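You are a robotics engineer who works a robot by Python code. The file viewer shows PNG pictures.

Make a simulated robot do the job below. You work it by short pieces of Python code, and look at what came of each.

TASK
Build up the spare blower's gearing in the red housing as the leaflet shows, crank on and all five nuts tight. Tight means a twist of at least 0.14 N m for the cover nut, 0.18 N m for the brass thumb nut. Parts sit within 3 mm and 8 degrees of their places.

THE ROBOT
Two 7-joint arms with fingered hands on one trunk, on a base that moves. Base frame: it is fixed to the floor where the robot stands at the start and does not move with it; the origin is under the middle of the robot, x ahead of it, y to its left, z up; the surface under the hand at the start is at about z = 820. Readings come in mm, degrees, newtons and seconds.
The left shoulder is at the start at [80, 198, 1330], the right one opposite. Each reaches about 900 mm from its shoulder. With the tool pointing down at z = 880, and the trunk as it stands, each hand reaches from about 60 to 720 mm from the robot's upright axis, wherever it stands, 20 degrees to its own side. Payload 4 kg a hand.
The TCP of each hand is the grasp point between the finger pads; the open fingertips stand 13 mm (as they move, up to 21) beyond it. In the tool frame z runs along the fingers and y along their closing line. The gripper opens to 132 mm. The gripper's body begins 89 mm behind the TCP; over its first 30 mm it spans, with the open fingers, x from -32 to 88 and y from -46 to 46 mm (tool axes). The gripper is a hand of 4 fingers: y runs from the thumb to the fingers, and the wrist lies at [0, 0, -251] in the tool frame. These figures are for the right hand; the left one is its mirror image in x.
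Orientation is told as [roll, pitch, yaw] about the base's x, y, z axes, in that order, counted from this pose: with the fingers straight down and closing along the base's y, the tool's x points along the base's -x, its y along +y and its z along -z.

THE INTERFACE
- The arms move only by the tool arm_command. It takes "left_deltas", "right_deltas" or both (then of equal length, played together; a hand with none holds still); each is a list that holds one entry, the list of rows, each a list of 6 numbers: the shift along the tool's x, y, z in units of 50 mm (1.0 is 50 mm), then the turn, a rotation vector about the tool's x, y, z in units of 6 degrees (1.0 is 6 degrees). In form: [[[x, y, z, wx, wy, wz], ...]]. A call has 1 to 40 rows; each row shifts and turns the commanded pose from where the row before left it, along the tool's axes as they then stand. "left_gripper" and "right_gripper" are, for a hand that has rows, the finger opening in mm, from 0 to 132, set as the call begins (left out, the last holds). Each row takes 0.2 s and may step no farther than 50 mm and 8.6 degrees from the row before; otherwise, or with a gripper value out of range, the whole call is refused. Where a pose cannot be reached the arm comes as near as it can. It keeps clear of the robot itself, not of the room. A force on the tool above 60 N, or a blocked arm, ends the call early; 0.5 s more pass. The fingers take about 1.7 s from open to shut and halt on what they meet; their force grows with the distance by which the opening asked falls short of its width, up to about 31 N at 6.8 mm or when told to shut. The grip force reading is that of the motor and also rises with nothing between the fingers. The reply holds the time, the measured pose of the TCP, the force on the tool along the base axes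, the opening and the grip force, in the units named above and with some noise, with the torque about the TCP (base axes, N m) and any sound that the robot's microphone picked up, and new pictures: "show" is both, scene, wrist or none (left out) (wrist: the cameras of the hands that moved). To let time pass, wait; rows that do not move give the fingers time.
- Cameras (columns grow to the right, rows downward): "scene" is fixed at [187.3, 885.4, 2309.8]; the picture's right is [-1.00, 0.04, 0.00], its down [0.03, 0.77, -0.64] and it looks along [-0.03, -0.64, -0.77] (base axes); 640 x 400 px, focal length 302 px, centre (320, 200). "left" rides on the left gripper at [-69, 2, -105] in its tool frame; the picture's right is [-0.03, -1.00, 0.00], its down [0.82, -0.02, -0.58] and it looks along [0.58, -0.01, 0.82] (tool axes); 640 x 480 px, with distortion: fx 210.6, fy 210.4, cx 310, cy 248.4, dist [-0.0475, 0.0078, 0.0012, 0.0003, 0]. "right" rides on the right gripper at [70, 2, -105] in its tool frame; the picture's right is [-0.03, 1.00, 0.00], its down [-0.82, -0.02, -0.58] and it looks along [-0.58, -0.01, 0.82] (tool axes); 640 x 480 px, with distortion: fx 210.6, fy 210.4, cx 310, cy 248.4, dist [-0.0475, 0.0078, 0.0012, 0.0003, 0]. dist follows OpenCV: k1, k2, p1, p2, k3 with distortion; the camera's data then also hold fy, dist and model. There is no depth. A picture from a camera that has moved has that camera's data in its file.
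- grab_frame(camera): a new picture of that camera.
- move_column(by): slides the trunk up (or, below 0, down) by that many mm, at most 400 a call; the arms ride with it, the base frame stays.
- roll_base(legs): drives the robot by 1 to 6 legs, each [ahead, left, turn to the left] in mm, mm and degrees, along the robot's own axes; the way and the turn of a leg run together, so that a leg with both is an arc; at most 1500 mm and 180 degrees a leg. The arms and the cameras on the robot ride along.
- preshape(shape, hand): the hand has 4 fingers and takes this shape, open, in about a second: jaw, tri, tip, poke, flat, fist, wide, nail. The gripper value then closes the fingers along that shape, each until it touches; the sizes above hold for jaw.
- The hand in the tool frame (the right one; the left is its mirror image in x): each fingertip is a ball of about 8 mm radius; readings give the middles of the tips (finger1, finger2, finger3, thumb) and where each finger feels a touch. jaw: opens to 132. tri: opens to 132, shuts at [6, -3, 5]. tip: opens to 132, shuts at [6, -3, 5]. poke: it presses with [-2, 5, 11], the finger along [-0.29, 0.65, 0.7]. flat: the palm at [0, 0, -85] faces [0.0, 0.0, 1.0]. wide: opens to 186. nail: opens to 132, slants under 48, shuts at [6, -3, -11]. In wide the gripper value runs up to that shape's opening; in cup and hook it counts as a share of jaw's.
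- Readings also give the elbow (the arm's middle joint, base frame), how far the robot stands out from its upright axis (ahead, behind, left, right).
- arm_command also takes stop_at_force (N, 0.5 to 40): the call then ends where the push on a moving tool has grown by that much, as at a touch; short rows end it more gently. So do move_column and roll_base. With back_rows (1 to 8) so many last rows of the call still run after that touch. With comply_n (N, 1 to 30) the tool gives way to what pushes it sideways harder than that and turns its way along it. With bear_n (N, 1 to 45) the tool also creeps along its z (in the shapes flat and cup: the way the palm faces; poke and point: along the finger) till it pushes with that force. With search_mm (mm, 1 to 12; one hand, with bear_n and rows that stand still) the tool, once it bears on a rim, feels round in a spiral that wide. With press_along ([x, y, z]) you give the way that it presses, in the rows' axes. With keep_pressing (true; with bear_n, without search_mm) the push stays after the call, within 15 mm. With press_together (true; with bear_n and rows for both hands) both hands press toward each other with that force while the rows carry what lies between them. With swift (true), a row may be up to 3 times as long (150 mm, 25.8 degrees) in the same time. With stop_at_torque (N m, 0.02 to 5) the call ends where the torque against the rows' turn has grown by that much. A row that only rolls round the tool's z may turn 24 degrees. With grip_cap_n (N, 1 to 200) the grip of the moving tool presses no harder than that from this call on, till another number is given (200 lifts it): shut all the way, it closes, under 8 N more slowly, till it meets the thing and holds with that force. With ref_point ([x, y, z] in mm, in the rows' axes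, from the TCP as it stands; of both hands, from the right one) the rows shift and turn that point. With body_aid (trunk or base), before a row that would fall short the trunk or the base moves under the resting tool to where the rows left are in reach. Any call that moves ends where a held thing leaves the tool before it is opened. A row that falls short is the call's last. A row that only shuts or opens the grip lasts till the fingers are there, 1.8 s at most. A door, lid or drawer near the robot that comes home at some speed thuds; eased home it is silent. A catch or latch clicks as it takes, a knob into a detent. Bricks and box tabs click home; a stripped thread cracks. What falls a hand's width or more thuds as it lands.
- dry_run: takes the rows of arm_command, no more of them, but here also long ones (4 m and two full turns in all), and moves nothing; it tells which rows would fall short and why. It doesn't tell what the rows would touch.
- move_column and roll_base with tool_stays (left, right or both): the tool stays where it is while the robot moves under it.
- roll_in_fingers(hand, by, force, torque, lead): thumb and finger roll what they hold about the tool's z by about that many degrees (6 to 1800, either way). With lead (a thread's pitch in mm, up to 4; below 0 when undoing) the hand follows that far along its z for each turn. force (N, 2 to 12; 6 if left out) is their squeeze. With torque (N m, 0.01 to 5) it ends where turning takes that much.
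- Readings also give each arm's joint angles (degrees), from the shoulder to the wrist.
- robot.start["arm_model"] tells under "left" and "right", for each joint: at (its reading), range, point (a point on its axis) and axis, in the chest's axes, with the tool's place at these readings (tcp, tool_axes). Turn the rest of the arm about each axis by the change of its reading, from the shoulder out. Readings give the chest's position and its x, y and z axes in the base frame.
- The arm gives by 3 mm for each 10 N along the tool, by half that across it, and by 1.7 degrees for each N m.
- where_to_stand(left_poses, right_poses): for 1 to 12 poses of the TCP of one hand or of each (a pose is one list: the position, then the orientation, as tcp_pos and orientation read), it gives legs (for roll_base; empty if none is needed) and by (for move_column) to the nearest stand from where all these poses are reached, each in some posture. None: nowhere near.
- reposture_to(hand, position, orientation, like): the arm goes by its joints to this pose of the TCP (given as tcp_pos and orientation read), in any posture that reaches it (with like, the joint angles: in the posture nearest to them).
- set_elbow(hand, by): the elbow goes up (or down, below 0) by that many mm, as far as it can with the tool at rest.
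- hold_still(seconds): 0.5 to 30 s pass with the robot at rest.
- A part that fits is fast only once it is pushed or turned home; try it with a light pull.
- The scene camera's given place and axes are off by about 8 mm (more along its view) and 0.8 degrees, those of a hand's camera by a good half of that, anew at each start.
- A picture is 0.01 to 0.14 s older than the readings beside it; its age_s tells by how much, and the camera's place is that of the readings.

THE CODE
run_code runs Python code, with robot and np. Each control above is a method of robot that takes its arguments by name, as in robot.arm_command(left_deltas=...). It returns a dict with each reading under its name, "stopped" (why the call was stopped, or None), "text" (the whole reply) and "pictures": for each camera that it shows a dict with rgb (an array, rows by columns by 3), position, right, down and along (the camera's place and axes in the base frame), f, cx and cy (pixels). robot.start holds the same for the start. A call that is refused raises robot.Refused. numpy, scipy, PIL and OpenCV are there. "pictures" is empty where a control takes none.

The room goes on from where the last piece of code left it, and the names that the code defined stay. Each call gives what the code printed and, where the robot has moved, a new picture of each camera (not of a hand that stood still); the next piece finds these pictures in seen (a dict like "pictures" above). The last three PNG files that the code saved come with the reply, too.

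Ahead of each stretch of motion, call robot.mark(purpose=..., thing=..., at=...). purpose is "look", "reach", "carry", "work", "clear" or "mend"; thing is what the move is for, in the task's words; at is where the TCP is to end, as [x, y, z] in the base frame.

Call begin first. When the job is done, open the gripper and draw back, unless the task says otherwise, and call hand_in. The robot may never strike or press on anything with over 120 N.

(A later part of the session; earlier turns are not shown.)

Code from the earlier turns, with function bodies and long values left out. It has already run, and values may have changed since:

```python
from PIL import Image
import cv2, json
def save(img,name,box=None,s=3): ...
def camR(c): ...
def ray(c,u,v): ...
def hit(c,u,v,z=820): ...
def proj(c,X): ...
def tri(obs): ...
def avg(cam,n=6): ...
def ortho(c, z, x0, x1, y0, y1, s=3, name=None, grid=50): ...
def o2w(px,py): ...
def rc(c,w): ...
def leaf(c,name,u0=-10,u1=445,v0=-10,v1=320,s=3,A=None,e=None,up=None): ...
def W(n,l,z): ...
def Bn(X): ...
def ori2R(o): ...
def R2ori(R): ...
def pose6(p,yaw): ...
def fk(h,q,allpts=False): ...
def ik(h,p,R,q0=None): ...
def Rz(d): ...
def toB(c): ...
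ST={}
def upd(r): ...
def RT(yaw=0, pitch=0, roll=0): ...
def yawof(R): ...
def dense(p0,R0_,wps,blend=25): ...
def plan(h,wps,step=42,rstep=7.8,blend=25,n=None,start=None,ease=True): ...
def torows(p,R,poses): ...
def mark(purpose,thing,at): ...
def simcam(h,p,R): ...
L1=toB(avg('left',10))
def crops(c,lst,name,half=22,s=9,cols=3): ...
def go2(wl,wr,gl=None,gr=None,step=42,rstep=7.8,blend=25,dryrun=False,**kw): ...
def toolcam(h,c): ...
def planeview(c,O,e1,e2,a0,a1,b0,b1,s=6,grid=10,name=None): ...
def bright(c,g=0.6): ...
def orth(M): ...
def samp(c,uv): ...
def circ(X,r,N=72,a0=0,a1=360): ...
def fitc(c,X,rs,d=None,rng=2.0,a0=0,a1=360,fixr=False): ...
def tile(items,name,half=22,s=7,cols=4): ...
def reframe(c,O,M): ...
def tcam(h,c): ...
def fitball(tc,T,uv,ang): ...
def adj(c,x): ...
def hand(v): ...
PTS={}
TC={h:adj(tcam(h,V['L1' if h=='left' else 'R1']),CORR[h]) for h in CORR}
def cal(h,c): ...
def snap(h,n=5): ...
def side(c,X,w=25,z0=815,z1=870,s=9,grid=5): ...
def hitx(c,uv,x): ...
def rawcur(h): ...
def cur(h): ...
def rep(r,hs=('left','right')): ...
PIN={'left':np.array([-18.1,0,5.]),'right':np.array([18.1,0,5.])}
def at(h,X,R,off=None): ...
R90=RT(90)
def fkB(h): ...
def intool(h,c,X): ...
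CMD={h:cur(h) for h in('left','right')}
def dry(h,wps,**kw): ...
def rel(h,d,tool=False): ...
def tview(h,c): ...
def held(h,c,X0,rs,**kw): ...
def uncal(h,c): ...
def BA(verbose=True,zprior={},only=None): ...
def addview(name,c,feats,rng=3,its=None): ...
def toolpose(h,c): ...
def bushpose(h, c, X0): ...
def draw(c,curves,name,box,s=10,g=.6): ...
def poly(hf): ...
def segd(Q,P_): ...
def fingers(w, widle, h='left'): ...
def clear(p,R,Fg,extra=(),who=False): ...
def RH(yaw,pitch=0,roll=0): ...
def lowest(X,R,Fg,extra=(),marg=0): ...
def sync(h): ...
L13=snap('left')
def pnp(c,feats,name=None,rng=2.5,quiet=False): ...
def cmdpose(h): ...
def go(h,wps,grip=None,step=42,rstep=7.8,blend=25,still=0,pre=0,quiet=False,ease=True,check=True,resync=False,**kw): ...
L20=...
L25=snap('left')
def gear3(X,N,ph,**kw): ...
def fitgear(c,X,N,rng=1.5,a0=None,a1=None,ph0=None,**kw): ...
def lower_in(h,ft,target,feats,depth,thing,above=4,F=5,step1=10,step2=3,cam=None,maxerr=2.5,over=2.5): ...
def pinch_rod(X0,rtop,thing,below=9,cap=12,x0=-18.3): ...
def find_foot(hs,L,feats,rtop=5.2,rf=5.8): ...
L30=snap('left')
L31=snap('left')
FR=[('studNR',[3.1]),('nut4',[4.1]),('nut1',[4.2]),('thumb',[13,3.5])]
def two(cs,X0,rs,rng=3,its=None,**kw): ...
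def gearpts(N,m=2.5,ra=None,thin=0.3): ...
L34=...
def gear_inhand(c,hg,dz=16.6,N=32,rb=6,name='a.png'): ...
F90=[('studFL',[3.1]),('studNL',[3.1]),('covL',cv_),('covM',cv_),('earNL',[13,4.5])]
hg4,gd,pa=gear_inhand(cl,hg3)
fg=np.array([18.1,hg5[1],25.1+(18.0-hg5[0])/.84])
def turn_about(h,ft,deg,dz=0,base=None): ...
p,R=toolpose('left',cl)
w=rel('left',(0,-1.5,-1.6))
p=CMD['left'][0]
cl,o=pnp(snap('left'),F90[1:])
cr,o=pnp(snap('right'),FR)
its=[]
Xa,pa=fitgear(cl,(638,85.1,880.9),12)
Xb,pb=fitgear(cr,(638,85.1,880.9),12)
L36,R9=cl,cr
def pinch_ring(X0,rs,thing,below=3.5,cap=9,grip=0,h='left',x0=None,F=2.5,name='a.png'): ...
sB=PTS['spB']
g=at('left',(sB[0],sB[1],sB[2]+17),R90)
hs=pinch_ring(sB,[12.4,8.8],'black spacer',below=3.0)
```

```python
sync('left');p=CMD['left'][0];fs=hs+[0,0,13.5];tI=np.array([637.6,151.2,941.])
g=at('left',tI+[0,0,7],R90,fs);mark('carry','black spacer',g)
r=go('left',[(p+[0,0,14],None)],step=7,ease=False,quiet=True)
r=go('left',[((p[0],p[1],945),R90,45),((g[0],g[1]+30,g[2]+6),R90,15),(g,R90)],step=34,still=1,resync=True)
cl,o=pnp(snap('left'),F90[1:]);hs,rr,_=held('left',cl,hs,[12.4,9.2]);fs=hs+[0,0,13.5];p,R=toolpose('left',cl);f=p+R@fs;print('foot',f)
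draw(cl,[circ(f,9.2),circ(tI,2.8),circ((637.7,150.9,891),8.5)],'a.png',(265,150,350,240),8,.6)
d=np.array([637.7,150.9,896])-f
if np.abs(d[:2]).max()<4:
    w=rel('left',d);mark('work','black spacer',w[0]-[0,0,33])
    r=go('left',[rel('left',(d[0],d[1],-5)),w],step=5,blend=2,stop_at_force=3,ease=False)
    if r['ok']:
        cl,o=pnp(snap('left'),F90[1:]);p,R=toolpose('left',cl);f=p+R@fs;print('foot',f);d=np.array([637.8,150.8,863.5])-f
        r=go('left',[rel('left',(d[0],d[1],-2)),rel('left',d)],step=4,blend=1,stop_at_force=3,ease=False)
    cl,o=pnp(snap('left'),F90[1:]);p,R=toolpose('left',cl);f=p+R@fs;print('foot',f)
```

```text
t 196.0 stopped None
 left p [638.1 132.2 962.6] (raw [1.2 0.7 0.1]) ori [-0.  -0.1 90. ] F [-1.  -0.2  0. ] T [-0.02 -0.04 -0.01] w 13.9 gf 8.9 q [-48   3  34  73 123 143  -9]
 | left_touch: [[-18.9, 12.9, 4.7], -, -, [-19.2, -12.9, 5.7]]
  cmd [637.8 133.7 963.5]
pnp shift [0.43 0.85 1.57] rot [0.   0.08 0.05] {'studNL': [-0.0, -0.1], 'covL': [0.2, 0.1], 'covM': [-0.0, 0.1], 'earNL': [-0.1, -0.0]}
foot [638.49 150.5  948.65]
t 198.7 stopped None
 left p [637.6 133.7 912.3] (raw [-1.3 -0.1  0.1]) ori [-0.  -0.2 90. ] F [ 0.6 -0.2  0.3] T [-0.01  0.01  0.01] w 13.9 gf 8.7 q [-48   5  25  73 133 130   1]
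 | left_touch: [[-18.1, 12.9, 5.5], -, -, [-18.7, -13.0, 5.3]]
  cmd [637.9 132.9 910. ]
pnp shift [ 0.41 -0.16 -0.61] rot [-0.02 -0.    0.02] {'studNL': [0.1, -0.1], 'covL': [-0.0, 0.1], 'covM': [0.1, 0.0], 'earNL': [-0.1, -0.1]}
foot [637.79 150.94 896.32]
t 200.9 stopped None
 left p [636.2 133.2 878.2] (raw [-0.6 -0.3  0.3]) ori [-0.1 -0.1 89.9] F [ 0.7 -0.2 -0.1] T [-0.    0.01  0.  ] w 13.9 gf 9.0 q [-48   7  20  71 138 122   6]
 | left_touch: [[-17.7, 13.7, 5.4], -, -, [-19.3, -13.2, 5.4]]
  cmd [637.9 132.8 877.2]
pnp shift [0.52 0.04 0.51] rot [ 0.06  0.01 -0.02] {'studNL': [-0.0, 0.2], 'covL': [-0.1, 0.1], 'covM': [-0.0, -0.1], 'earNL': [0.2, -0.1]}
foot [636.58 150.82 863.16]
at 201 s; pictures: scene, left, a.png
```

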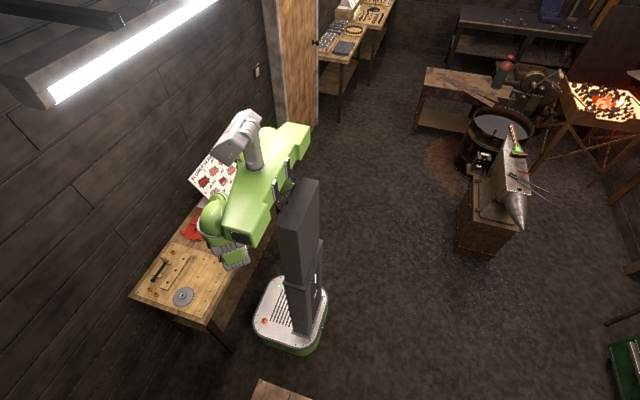

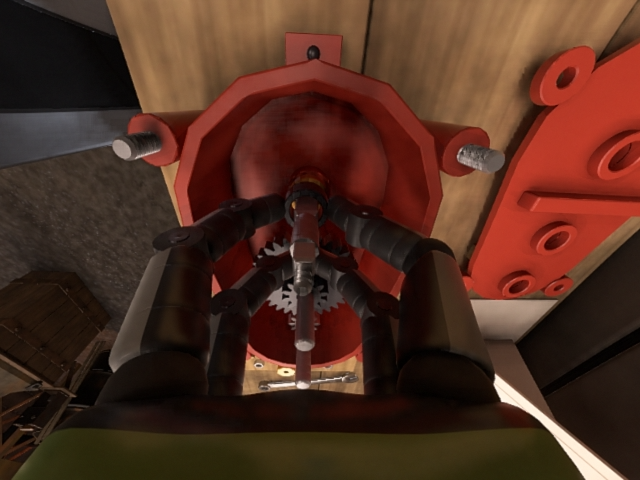

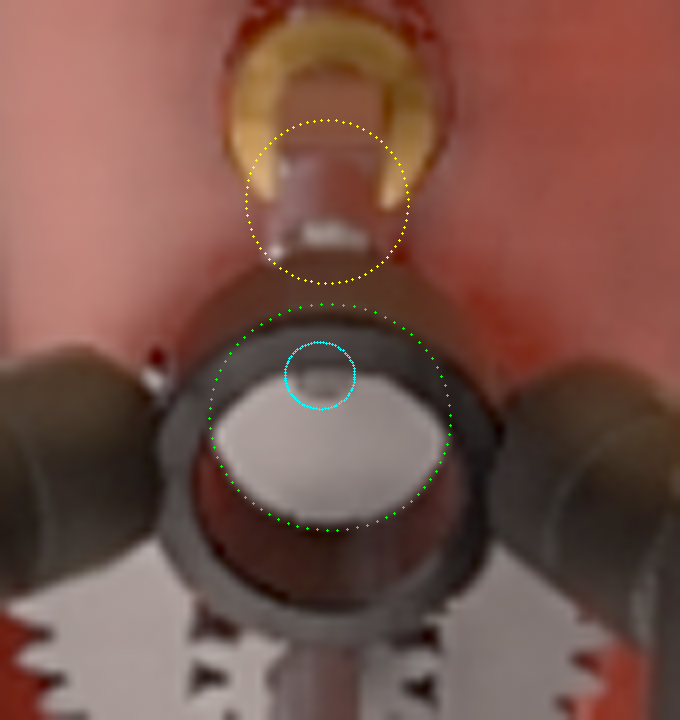

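```python
p=CMD['left'][0];mark('clear','black spacer',(p[0],p[1],965))
r=go('left',[],grip=29,still=3,quiet=True)
r=go('left',[((p[0],p[1],964),R90)],step=22,resync=True)
cl,o=pnp(snap('left'),F90[1:]);cr,o=pnp(snap('right'),FR);its=[]
sp=np.array([637.9,150.6,867.8]);u=proj(cr,sp)[0].astype(int)
draw(cr,[circ(sp,12.4),circ(sp-[0,0,13.5],12.4)],'c.png',(u[0]-50,u[1]-30,u[0]+80,u[1]+45),8,.7)
print('block corner',hit(L25,268,142.5,849),'peg',hit(L25,257,31,840))
sS=PTS['spS'];R60=RT(60);g=at('left',(sS[0],sS[1],sS[2]+24),R60);mark('reach','steel spacer',g)
r=go('left',[((665,220,964),RT(82),40),((g[0],g[1],905),R60,20),(g,R60)],grip=34,still=1,resync=True)
c=snap('left');X,rr=fitc(c,sS,[9.5,6.4]);print(X,rr)
p,R=cur('left');T_=np.array(ST['left_fingertips'])@R.T+p
im=planeview(bright(c,.7),(X[0],X[1],845),(0,-1,0),(-1,0,0),-60,70,-50,70,6,grid=0)
for q in T_: cv2.circle(im,(int((60-(q[1]-X[1]))*6),int((50-(q[0]-X[0]))*6)),51,(0,255,0),1)
Image.fromarray(im).save('a.png')
```

```text
t 203.9 stopped None
 left p [637.9 133.2 966.6] (raw [-0.   0.9 -0.8]) ori [ 0.1  0.1 90.4] F [ 0.4 -0.2  0.5] T [-0.04  0.01  0.02] w 30.0 gf 0.1 q [-48   3  35  74 123 144  -9]
  cmd [637.9 132.8 964. ]
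pnp shift [-0.42  0.14 -0.18] rot [-0.03 -0.01 -0.01] {'studNL': [0.0, -0.1], 'covL': [0.1, -0.1], 'covM': [0.1, 0.1], 'earNL': [-0.3, 0.1]}
pnp shift [ 0.2  -0.38 -0.27] rot [-0.02 -0.04 -0.01] {'studNR': [-0.1, -0.0], 'nut4': [-0.1, 0.1], 'nut1': [0.1, 0.0], 'thumb': [-0.1, -0.1]}
block corner [776.92 335.63 849.  ] peg [706.05 331.47 840.  ]
t 206.0 stopped None
 left p [748.3 321.9 869.1] (raw [ 0.7 -0.4 -1.3]) ori [ 0.1 -0.1 60. ] F [-0.3 -0.2 -0.6] T [ 0.01 -0.03  0.01] w 35.1 gf 0.0 q [-19   2  28  66 140 118 -51]
  cmd [747.5 321.3 868.6]
[757.11 337.22 839.64] [9.51 6.47]
at 206 s; pictures: scene, left, c.png, a.png
```

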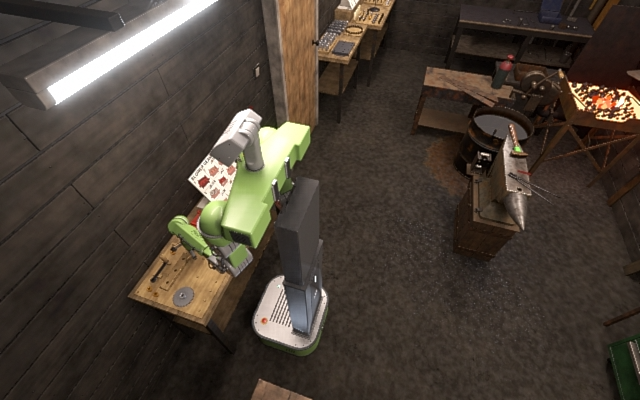

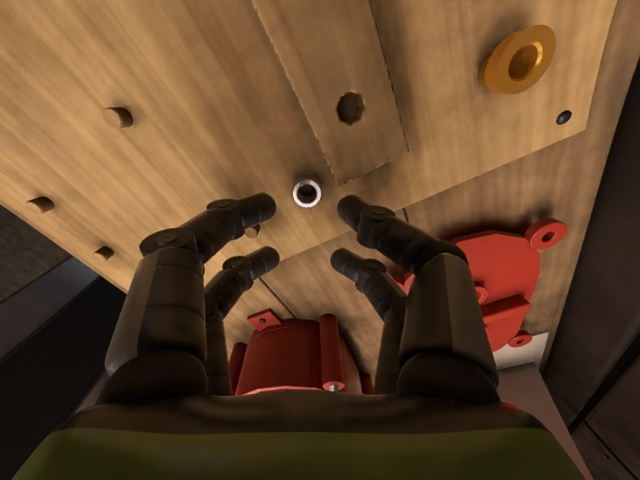

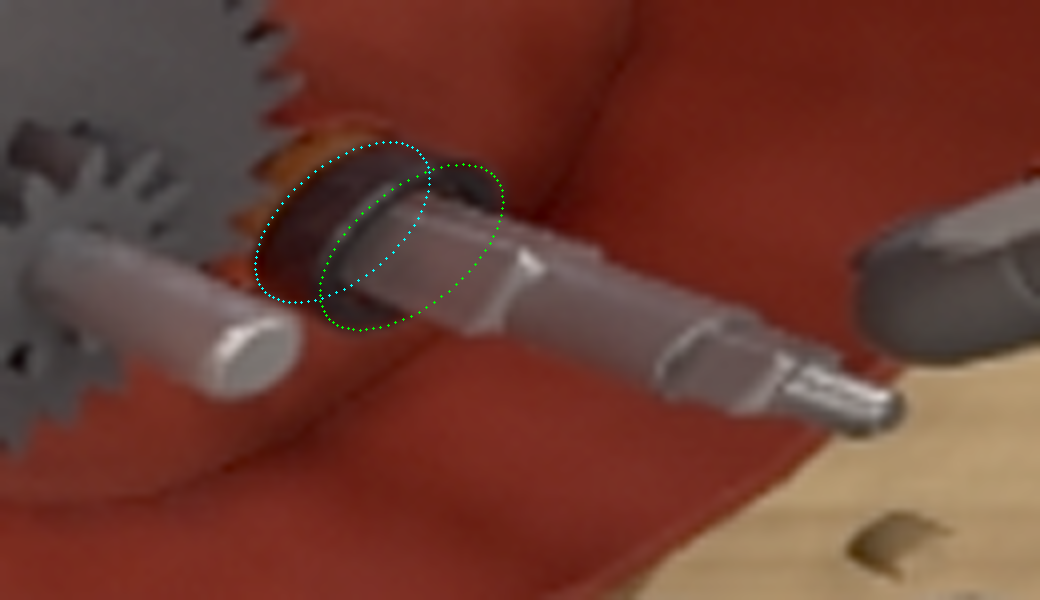

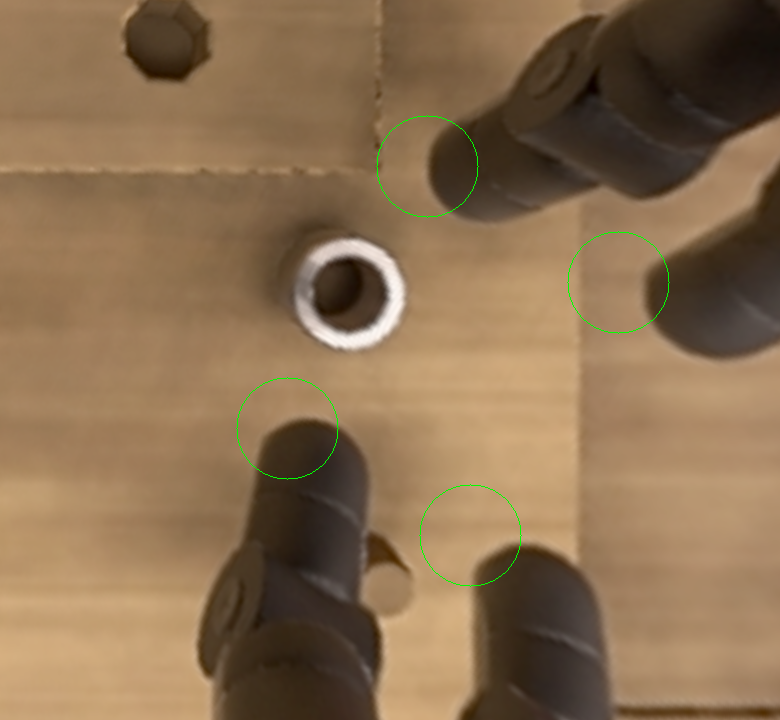

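```python
c=snap('left');Image.fromarray(cv2.resize(bright(c,.7)['rgb'],None,fx=2,fy=2,interpolation=cv2.INTER_CUBIC)).save('a.png')
c2=snap('right');Image.fromarray(cv2.resize(bright(c2,.7)['rgb'],None,fx=2,fy=2,interpolation=cv2.INTER_CUBIC)).save('b.png')
```

```text
at 206 s; pictures: a.png, b.png
```

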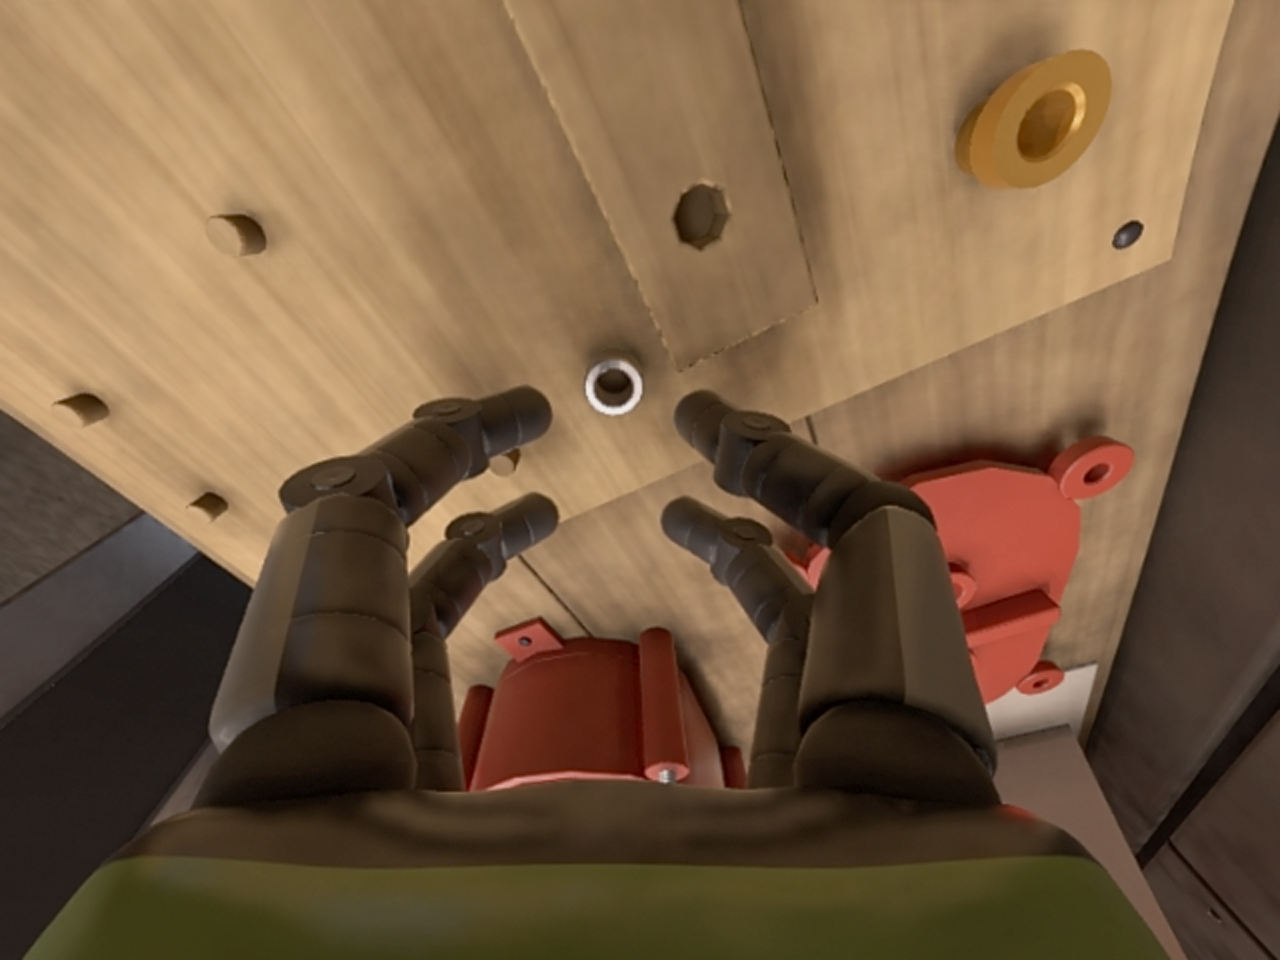

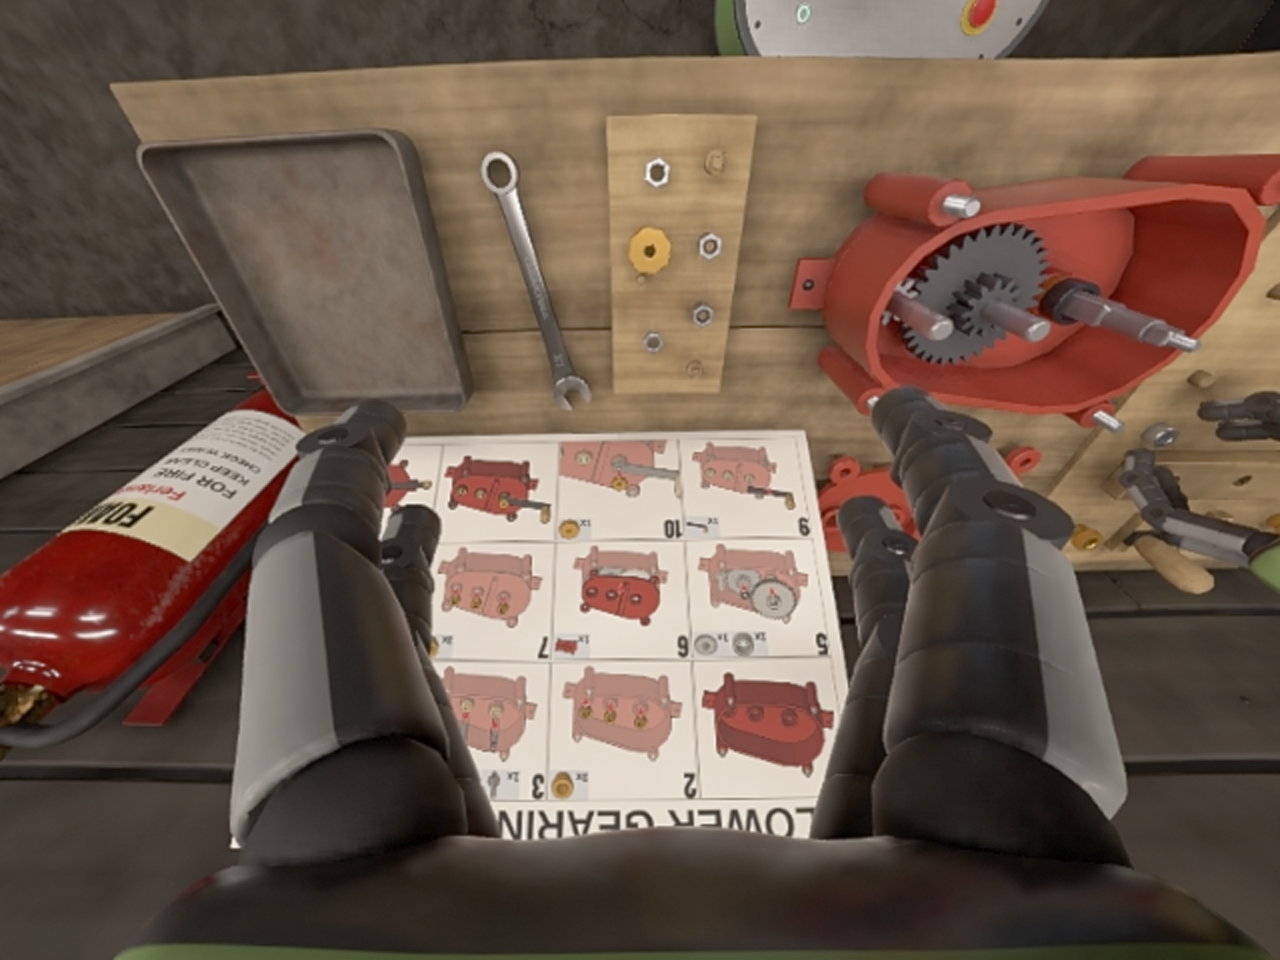

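```python
sS=np.array([757.1,337.2,839.6])
def boxd(Q,lo,hi):
    d=np.maximum(np.maximum(lo-Q,Q-hi),0);return np.linalg.norm(d,axis=1)
for yaw in (45,50,55,60):
  for op in (30,33):
    R=RT(yaw);p=at('left',sS-[0,0,2.5],R);Fg=fingers(op/2+8,op/2+8);Q=p+Fg[:,:3]@R.T
    db=(boxd(Q,np.array([776.9,335.6,800]),np.array([820,540,849]))-Fg[:,3]).min()
    dh=np.linalg.norm(Q[:,:2]-[706,331.5],axis=1)-5;dz=np.maximum(Q[:,2]-840,0);dp=(np.hypot(dh,dz)-Fg[:,3]).min()
    print(yaw,op,round(db,1),round(dp,1),p.round(1))
print(PIN,CMD['left'][0],cur('left')[0])
```

```text
45 30 6.9 -5.6 [744.3 324.4 842.1]
45 33 7.7 -6.4 [744.3 324.4 842.1]
50 30 5.1 -4.2 [745.5 323.3 842.1]
50 33 6.0 -5.3 [745.5 323.3 842.1]
55 30 3.4 -1.7 [746.7 322.4 842.1]
55 33 4.2 -2.6 [746.7 322.4 842.1]
60 30 1.7 1.4 [748.1 321.5 842.1]
60 33 2.4 0.3 [748.1 321.5 842.1]
{'left': array([-18.1,   0. ,   5. ]), 'right': array([18.1,  0. ,  5. ])} [748.62 321.7  868.44] [748.26 321.9  869.09]
at 206 s; pictures: none, as the robot has not moved
```

```python
h='left';rs=[9.5,6.4];below=2.5;x0=PIN[h][0]
c=snap(h);X,rr=fitc(c,sS,rs,rng=3);tt=intool(h,c,X);print(X,rr,tt)
d=tt-[x0,0,5-below];w=rel(h,d,True);mark('reach','steel spacer',w[0])
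r=go(h,[rel(h,(d[0],d[1],d[2]*.3),True),w],step=5,blend=2,stop_at_force=2.5,grip=29)
c=snap(h);X,rr,_=held(h,c,(x0,0,5-below),rs,rng=3);print('before closing',X,rr)
u=proj(TC[h],X)[0].astype(int);draw(tview(h,c),[circ(X,q) for q in rs],'a.png',(u[0]-65,u[1]-50,u[0]+65,u[1]+60),7,.6);
```

```text
[757.1  337.19 839.6 ] [9.52 6.47] [-17.62  -0.05  29.51]
t 208.1 stopped stopped in row 7 (left hand): the force on the tool changed by as much as was asked; the commanded pose now lies on the row's line, as far along as the tool got
 left p [747.4 320.8 842.4] (raw [0.9 0.  0.9]) ori [ 0.1 -0.1 60.1] F [ 0.3 -0.5  0.7] T [ 0.01  0.04 -0.01] w 28.0 gf 0.0 q [-19   3  24  64 143 112 -48]
 | stopped in row 7 (left hand): the force on the tool changed by as much as was asked; the commanded pose now lies on the row's line, as far along as the tool got
  cmd [748.4 321.3 841.4]
before closing [-18.91  -0.24   2.5 ] [9.39 6.44]
at 208 s; pictures: scene, left, a.png
```

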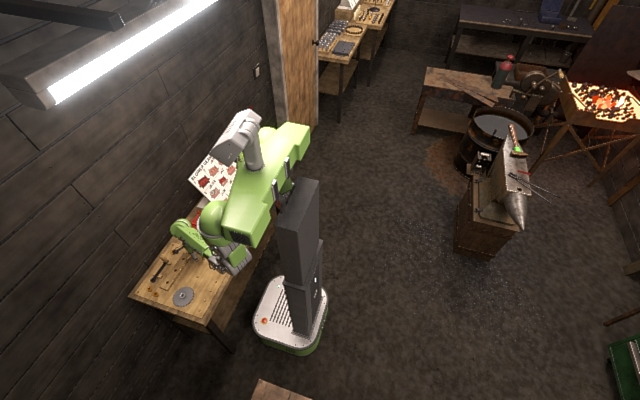

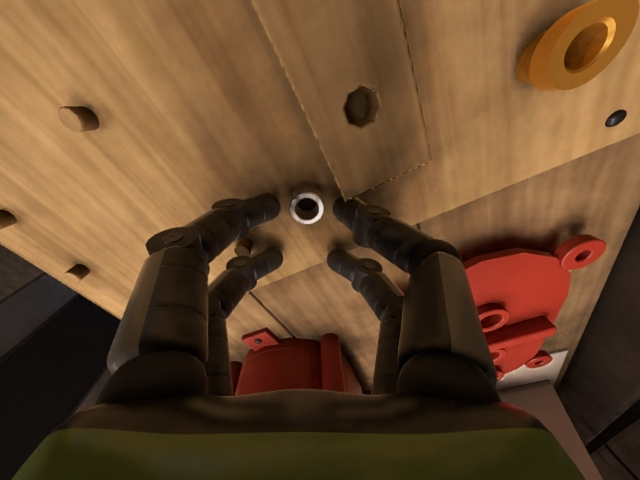

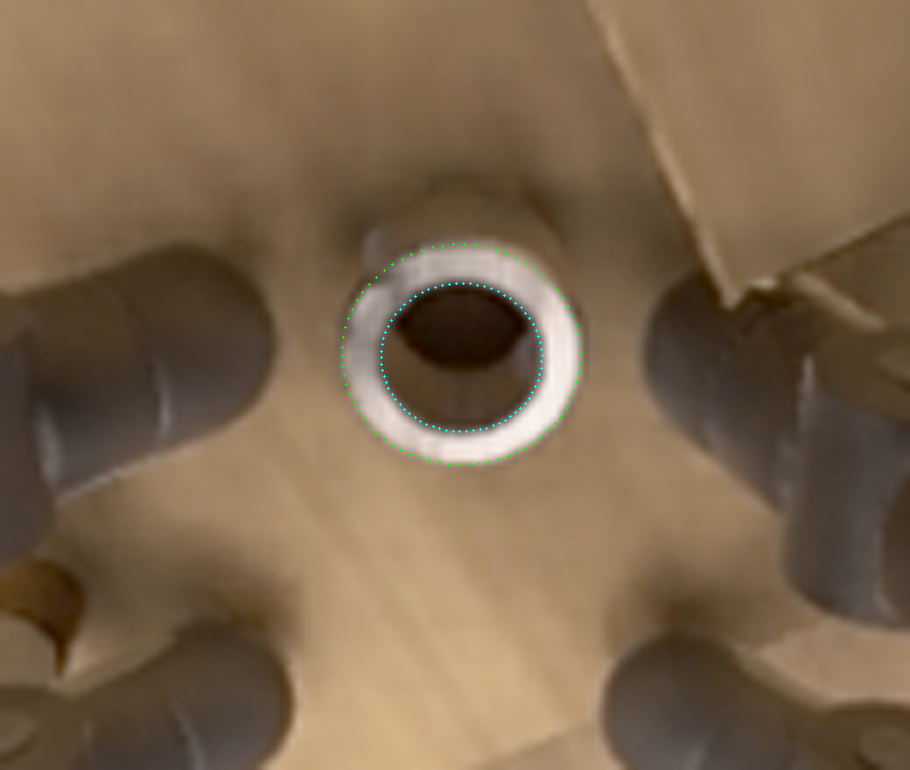

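```python
mark('reach','steel spacer',CMD[h][0])
r=go(h,[rel(h,(-.6,0,-.4),True)],grip=0,still=5,grip_cap_n=9);print(r[h+'_fingertips'])
c=snap(h);hs,rr,it=held(h,c,(x0,0,5-below),rs,rng=2.5);print(hs,rr)
u=proj(TC[h],hs)[0].astype(int);draw(tview(h,c),[circ(hs,q) for q in rs],'a.png',(u[0]-45,u[1]-40,u[0]+45,u[1]+40),7,.6);
topM=np.array([637.3,85.5,917.6])
for yaw in (90,120,135,150,180):
    R=RT(yaw);Fg=fingers(17,7);print(yaw,lowest(topM,R,Fg,extra=[(np.array([637.5,151.3]),7,941),(np.array([636.9,32.4]),6,918)]))
```

```text
t 210.2 stopped None
 left p [747.8 321.7 843.7] (raw [ 0.6 -0.7 -0.3]) ori [ 0.1 -0.1 60.1] F [-0.2 -0.5  0.1] T [0.01 0.04 0.02] w 9.5 gf 9.1 q [-19   3  24  64 143 112 -48]
 | left_mean force: [-0.07, -0.39, 0.26]
 | left_touch: [[-18.3, 10.0, 5.2], -, -, [-19.0, -9.5, 5.0]]
 | right_mean force: [0.01, -0.04, 0.0]
  cmd [748.1 321.3 843.2]
[[-17.6, 16.7, 5.1], [18.0, 5.9, 2.9], [18.5, -5.0, 3.4], [-19.2, -15.2, 4.6]]
[-18.21   0.31   2.5 ] [9.38 6.46]
90 858.0
120 901.0
135 901.0
150 885.0
180 889.0
at 210 s; pictures: scene, left, a.png
```

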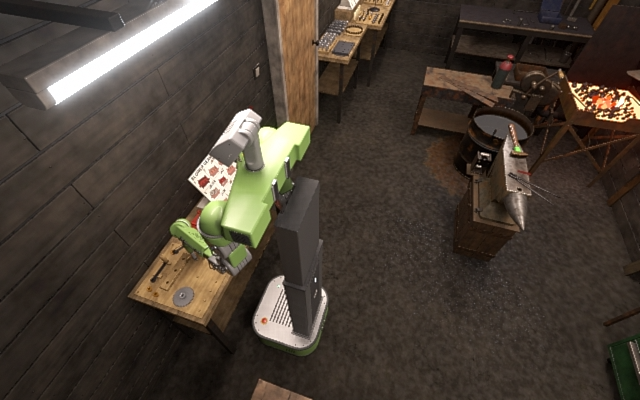

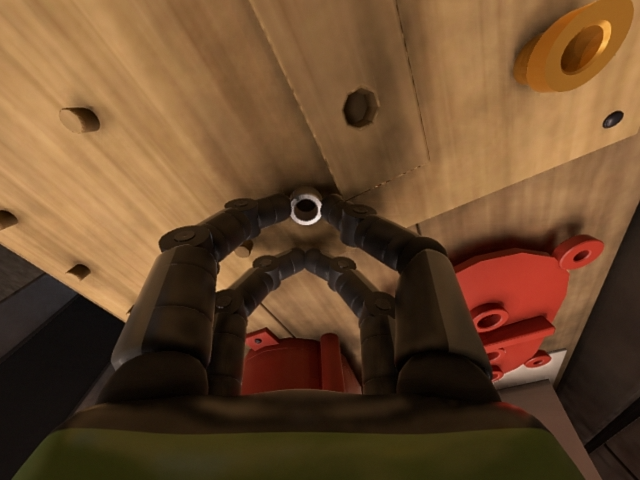

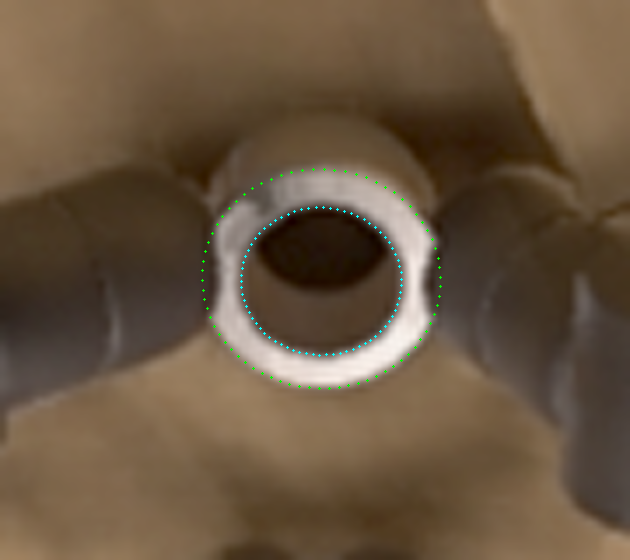

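```python
ft=hs+[0,0,12]
pT=at(h,topM+[0,0,12],R90,ft);mark('carry','steel spacer',pT)
p0=CMD[h][0]
r=go(h,[(p0+[0,0,45],R60,15),(np.array([715,230,968]),RT(72),40),(pT+[8,20,22],R90,15),(pT,R90)],still=1)
c=snap(h);hs2,rr,it=held(h,c,hs,rs,rng=2);print(hs2,rr)
cp,o=pnp(c,F90[1:]);p,R=toolpose(h,cp);print(p+R@(hs2+[0,0,12]))
cr=snap('right');LS=c
im1=draw(cp,[circ(topM,5),circ(p+R@hs2,6.4),circ(p+R@(hs2+[0,0,12]),6.4)],'a.png',(240,150,380,280),7,.6)
crr,_=pnp(cr,FR)
im1=draw(crr,[circ(topM,5),circ(p+R@hs2,9.5),circ(p+R@(hs2+[0,0,12]),9.5)],'b.png',(460,110,610,220),7,.7)
```

```text
t 212.8 stopped None
 left p [635.7  66.9 944.5] (raw [0.5 0.4 0.5]) ori [-0.4 -0.1 89.7] F [-0.3  1.3 -0.3] T [-0.02 -0.01  0.  ] w 9.4 gf 9.2 q [-54  16  23  66 131 132   5]
 | left_touch: [[-18.4, 9.5, 4.8], -, -, [-18.9, -9.8, 4.8]]
  cmd [637.6  67.3 944.1]
[-18.54   0.62   2.5 ] [9.43 6.48]
pnp shift [0.05 0.37 0.33] rot [ 0.02  0.03 -0.  ] {'covL': [0.0, -0.1], 'covM': [-0.0, 0.1]}
[635.35  85.86 930.36]
pnp shift [-0.01 -0.46  0.01] rot [-0.01 -0.03 -0.02] {'studNR': [-0.0, -0.0], 'nut4': [-0.1, 0.2], 'nut1': [0.1, -0.0], 'thumb': [-0.0, -0.1]}
at 213 s; pictures: scene, left, a.png, b.png
```

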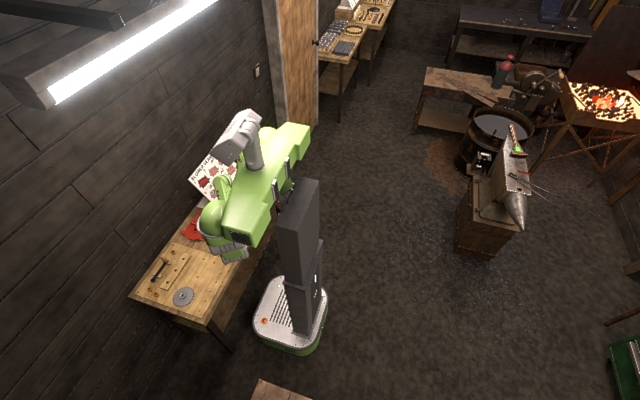

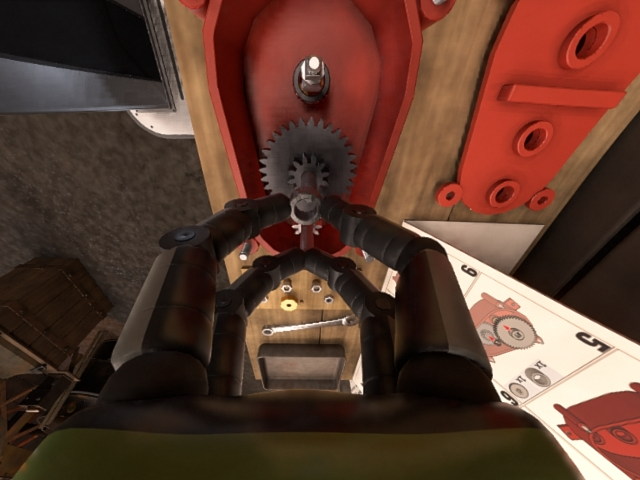

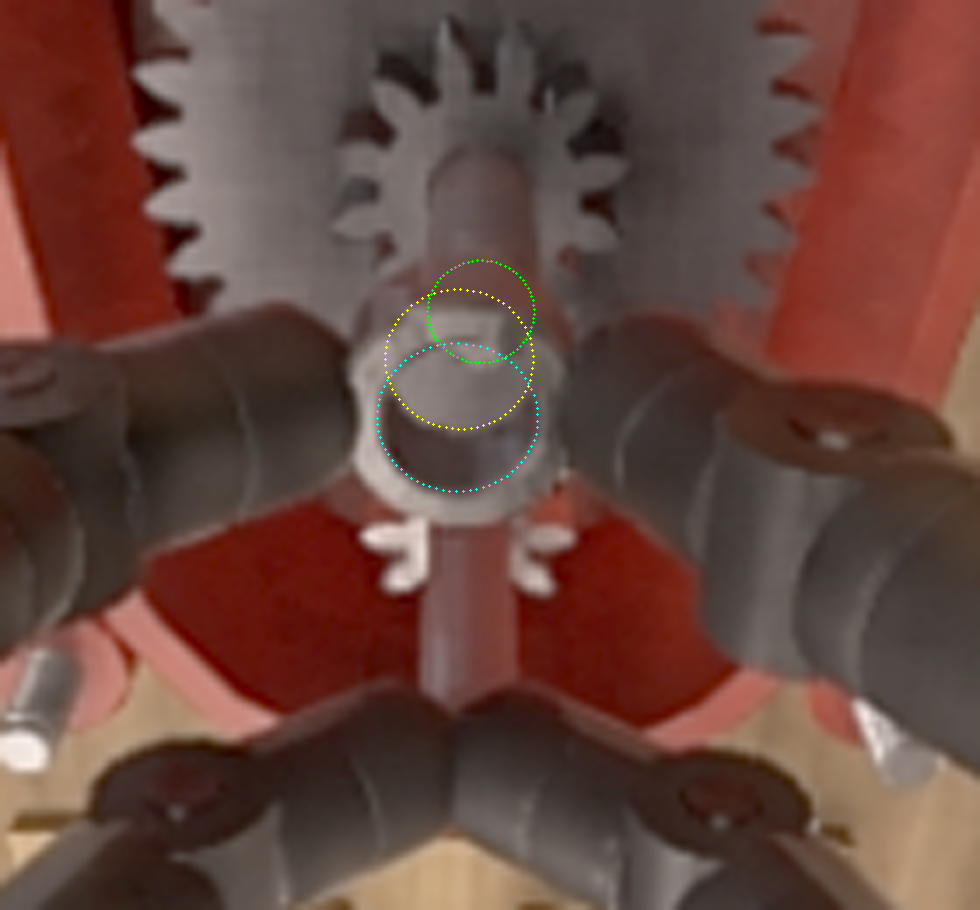

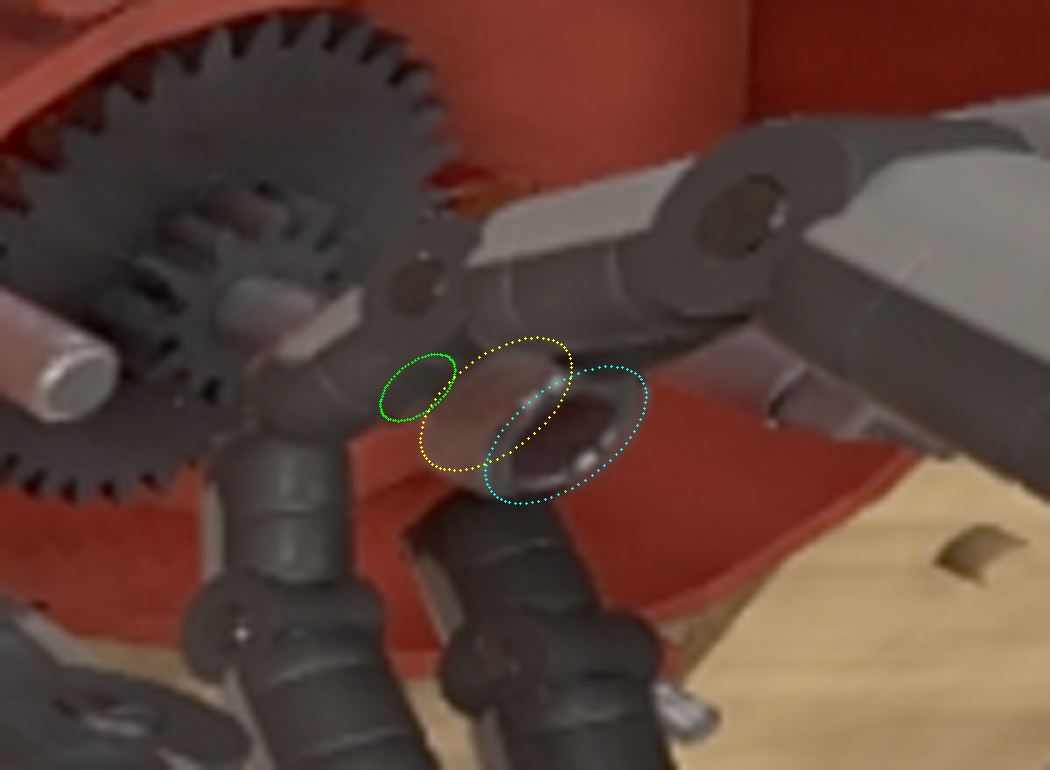

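```python
ft=hs2+[0,0,12]
r,c=lower_in(h,ft,topM,F90[1:],3,'steel spacer',above=3,F=3,cam=cp,step1=6,step2=2.5,over=1)
p,R=toolpose(h,c)
im1=draw(c,[circ(topM,5),circ(p+R@hs2,6.4),circ(p+R@ft,6.4)],'a.png',(240,150,380,280),7,.6)
```

```text
t 213.7 stopped None
 left p [637.6  67.7 936.3] (raw [ 0.6 -0.1 -0.4]) ori [-0.4  0.1 89.6] F [-0.1 -1.4  0.5] T [-0.02 -0.02 -0.03] w 9.4 gf 8.5 q [-53  17  22  65 133 130   6]
 | left_touch: [[-18.0, 10.1, 5.5], -, -, [-19.0, -10.2, 4.7]]
  cmd [639.6  66.9 934.3]
pnp shift [ 0.2  -0.04 -0.32] rot [-0.01 -0.   -0.01] {'covL': [-0.0, 0.1], 'covM': [0.1, -0.1]}
foot [637.41  86.12 921.49] err [-0.11 -0.62 -3.89]
t 214.9 stopped None
 left p [638.2  65.7 927.8] (raw [-1.   0.8 -1.1]) ori [-0.3  0.1 89.7] F [-0.6  0.7 -0.7] T [-0.    0.04 -0.01] w 9.2 gf 8.7 q [-53  17  20  64 134 127   8]
 | left_touch: [[-18.1, 10.0, 4.4], -, -, [-18.6, -9.5, 4.9]]
  cmd [639.4  66.3 926.4]
pnp shift [-0.03  0.41 -0.38] rot [ 0.01 -0.   -0.03] {'covL': [-0.0, 0.0], 'covM': [0.0, -0.1]}
foot now [637.71  84.7  912.86] depth 4.7
at 215 s; pictures: scene, left, a.png
```

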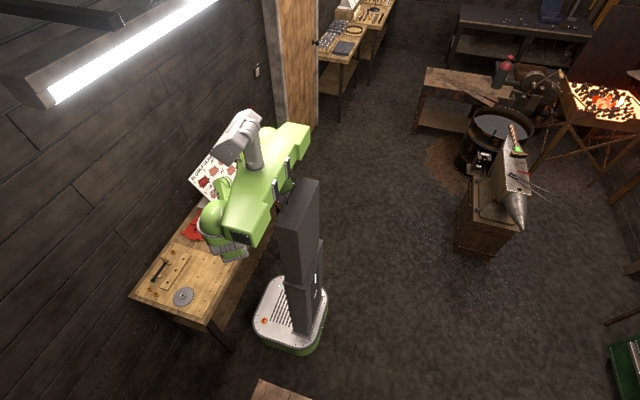

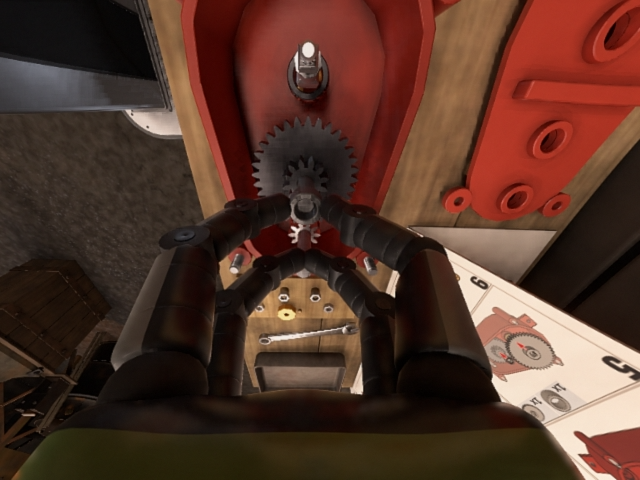

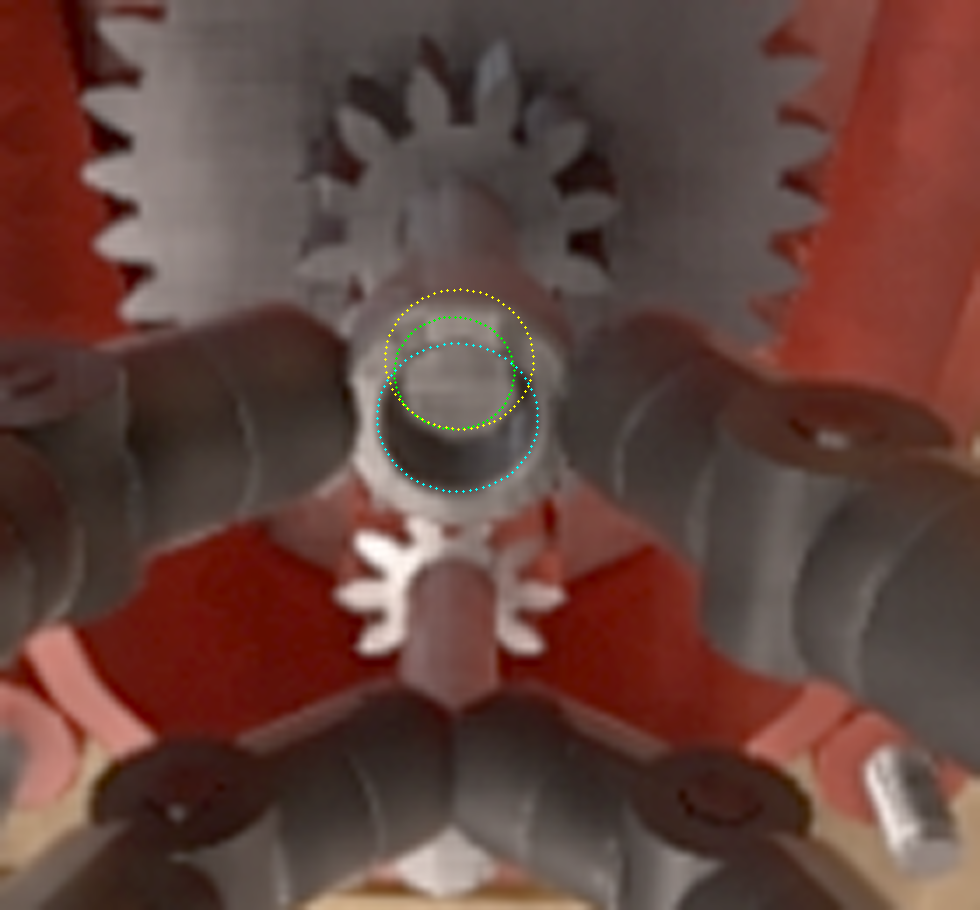

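```python
w=rel(h,(0,1.0,-31));mark('work','steel spacer',w[0])
r=go(h,[w],step=5,stop_at_force=3,ease=False)
c,o=pnp(snap(h),F90[1:]);p,R=toolpose(h,c);print(p+R@ft)
hs3,rr,it=held(h,c,hs2,rs,rng=2);print(hs3,rr)
im1=draw(c,[circ(topM,5),circ(p+R@hs2,9.4),circ(p+R@ft,6.4)],'a.png',(240,150,380,280),7,.6)
```

```text
t 216.9 stopped None
 left p [638.   68.  894.7] (raw [0.5 0.4 1.3]) ori [-0.3  0.  89.7] F [-0.3 -1.   0.5] T [-0.01  0.03 -0.02] w 9.2 gf 8.8 q [-53  19  16  63 139 120  12]
 | left_touch: [[-18.9, 10.0, 5.1], -, -, [-18.8, -9.9, 4.7]]
  cmd [639.4  67.3 895.4]
pnp shift [ 0.57 -0.24  0.79] rot [-0.01  0.05  0.04] {'covM': [0.1, 0.1]}
[638.24  86.26 880.94]
[-18.77   0.29   2.5 ] [9.66 6.76]
at 217 s; pictures: scene, left, a.png
```

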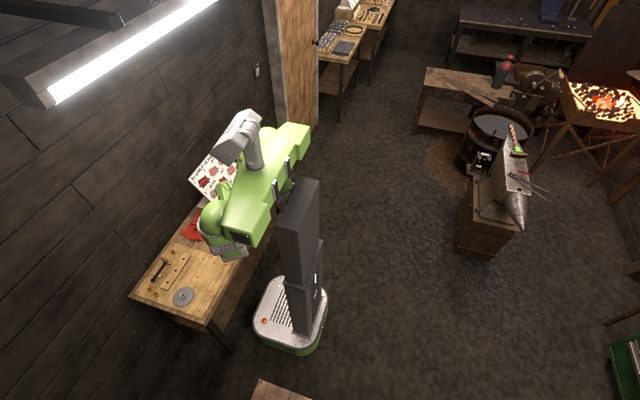

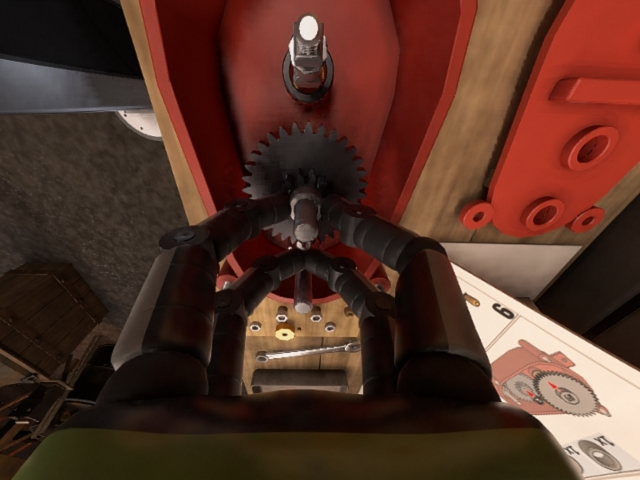

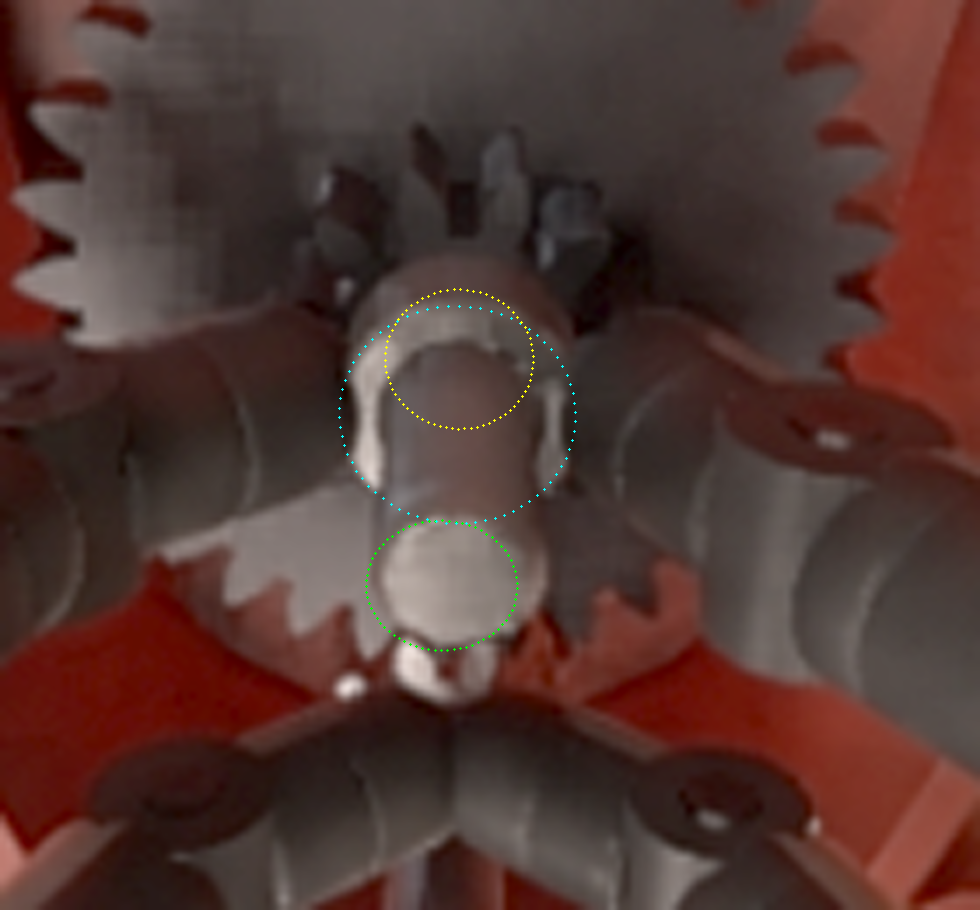

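```python
L37=c
G0=np.array([710,545,845.])
names=[k for k in globals() if k[0]=='L' and k[1:].isdigit()]
ims=[]
for k in sorted(names,key=lambda s:int(s[1:])):
    cc=globals()[k]
    if not isinstance(cc,dict): continue
    u=proj(cc,G0)[0];d=np.linalg.norm(cc['position']-G0)
    if 10<u[0]<630 and 10<u[1]<400 and (G0-cc['position'])@cc['along']>0: print(k,u.round(),round(d),cc['position'].round())
```

```text
L1 [235. 139.] 263 [ 744.  465. 1093.]
L11 [333. 293.] 196 [592. 627. 978.]
L12 [330. 298.] 186 [597. 626. 968.]
L13 [333. 311.] 178 [596. 627. 955.]
L14 [331. 296.] 187 [596. 626. 970.]
L19 [300. 305.] 212 [551. 581. 980.]
L20 [304. 325.] 197 [551. 576. 957.]
L25 [554.  55.] 266 [ 750.  369. 1041.]
L26 [586.  49.] 250 [ 749.  370. 1019.]
L27 [494.  66.] 311 [ 750.  369. 1099.]
L30 [361.  46.] 226 [ 749.  505. 1064.]
L31 [373.  25.] 179 [ 750.  509. 1015.]
L32 [598. 232.] 471 [ 588.  152. 1074.]
L33 [439. 255.] 206 [610. 431. 984.]
L34 [460. 270.] 189 [613. 430. 959.]
L35 [447. 256.] 199 [614. 431. 977.]
at 217 s; pictures: none, as the robot has not moved
```

```python
ims=[]
for cc in (L1,L31,L34,L13,L20,L30):
    ims.append(planeview(bright(cc,.8),(710,545,838),(0,-1,0),(-1,0,0),-80,80,-80,80,3,grid=20))
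Image.fromarray(np.vstack([np.hstack(ims[:3]),np.hstack(ims[3:])])).save('a.png')
ims=[]
for cc in (L1,L31,L34,L13):
    u=proj(cc,(710,545,840))[0].astype(int);x0_=int(np.clip(u[0]-80,0,480));y0_=int(np.clip(u[1]-60,0,360))
    ims.append(cv2.resize(bright(cc,.8)['rgb'][y0_:y0_+120,x0_:x0_+160],None,fx=4,fy=4,interpolation=cv2.INTER_CUBIC))
Image.fromarray(np.vstack([np.hstack(ims[:2]),np.hstack(ims[2:])])).save('b.png')
```

```text
at 217 s; pictures: a.png, b.png
```

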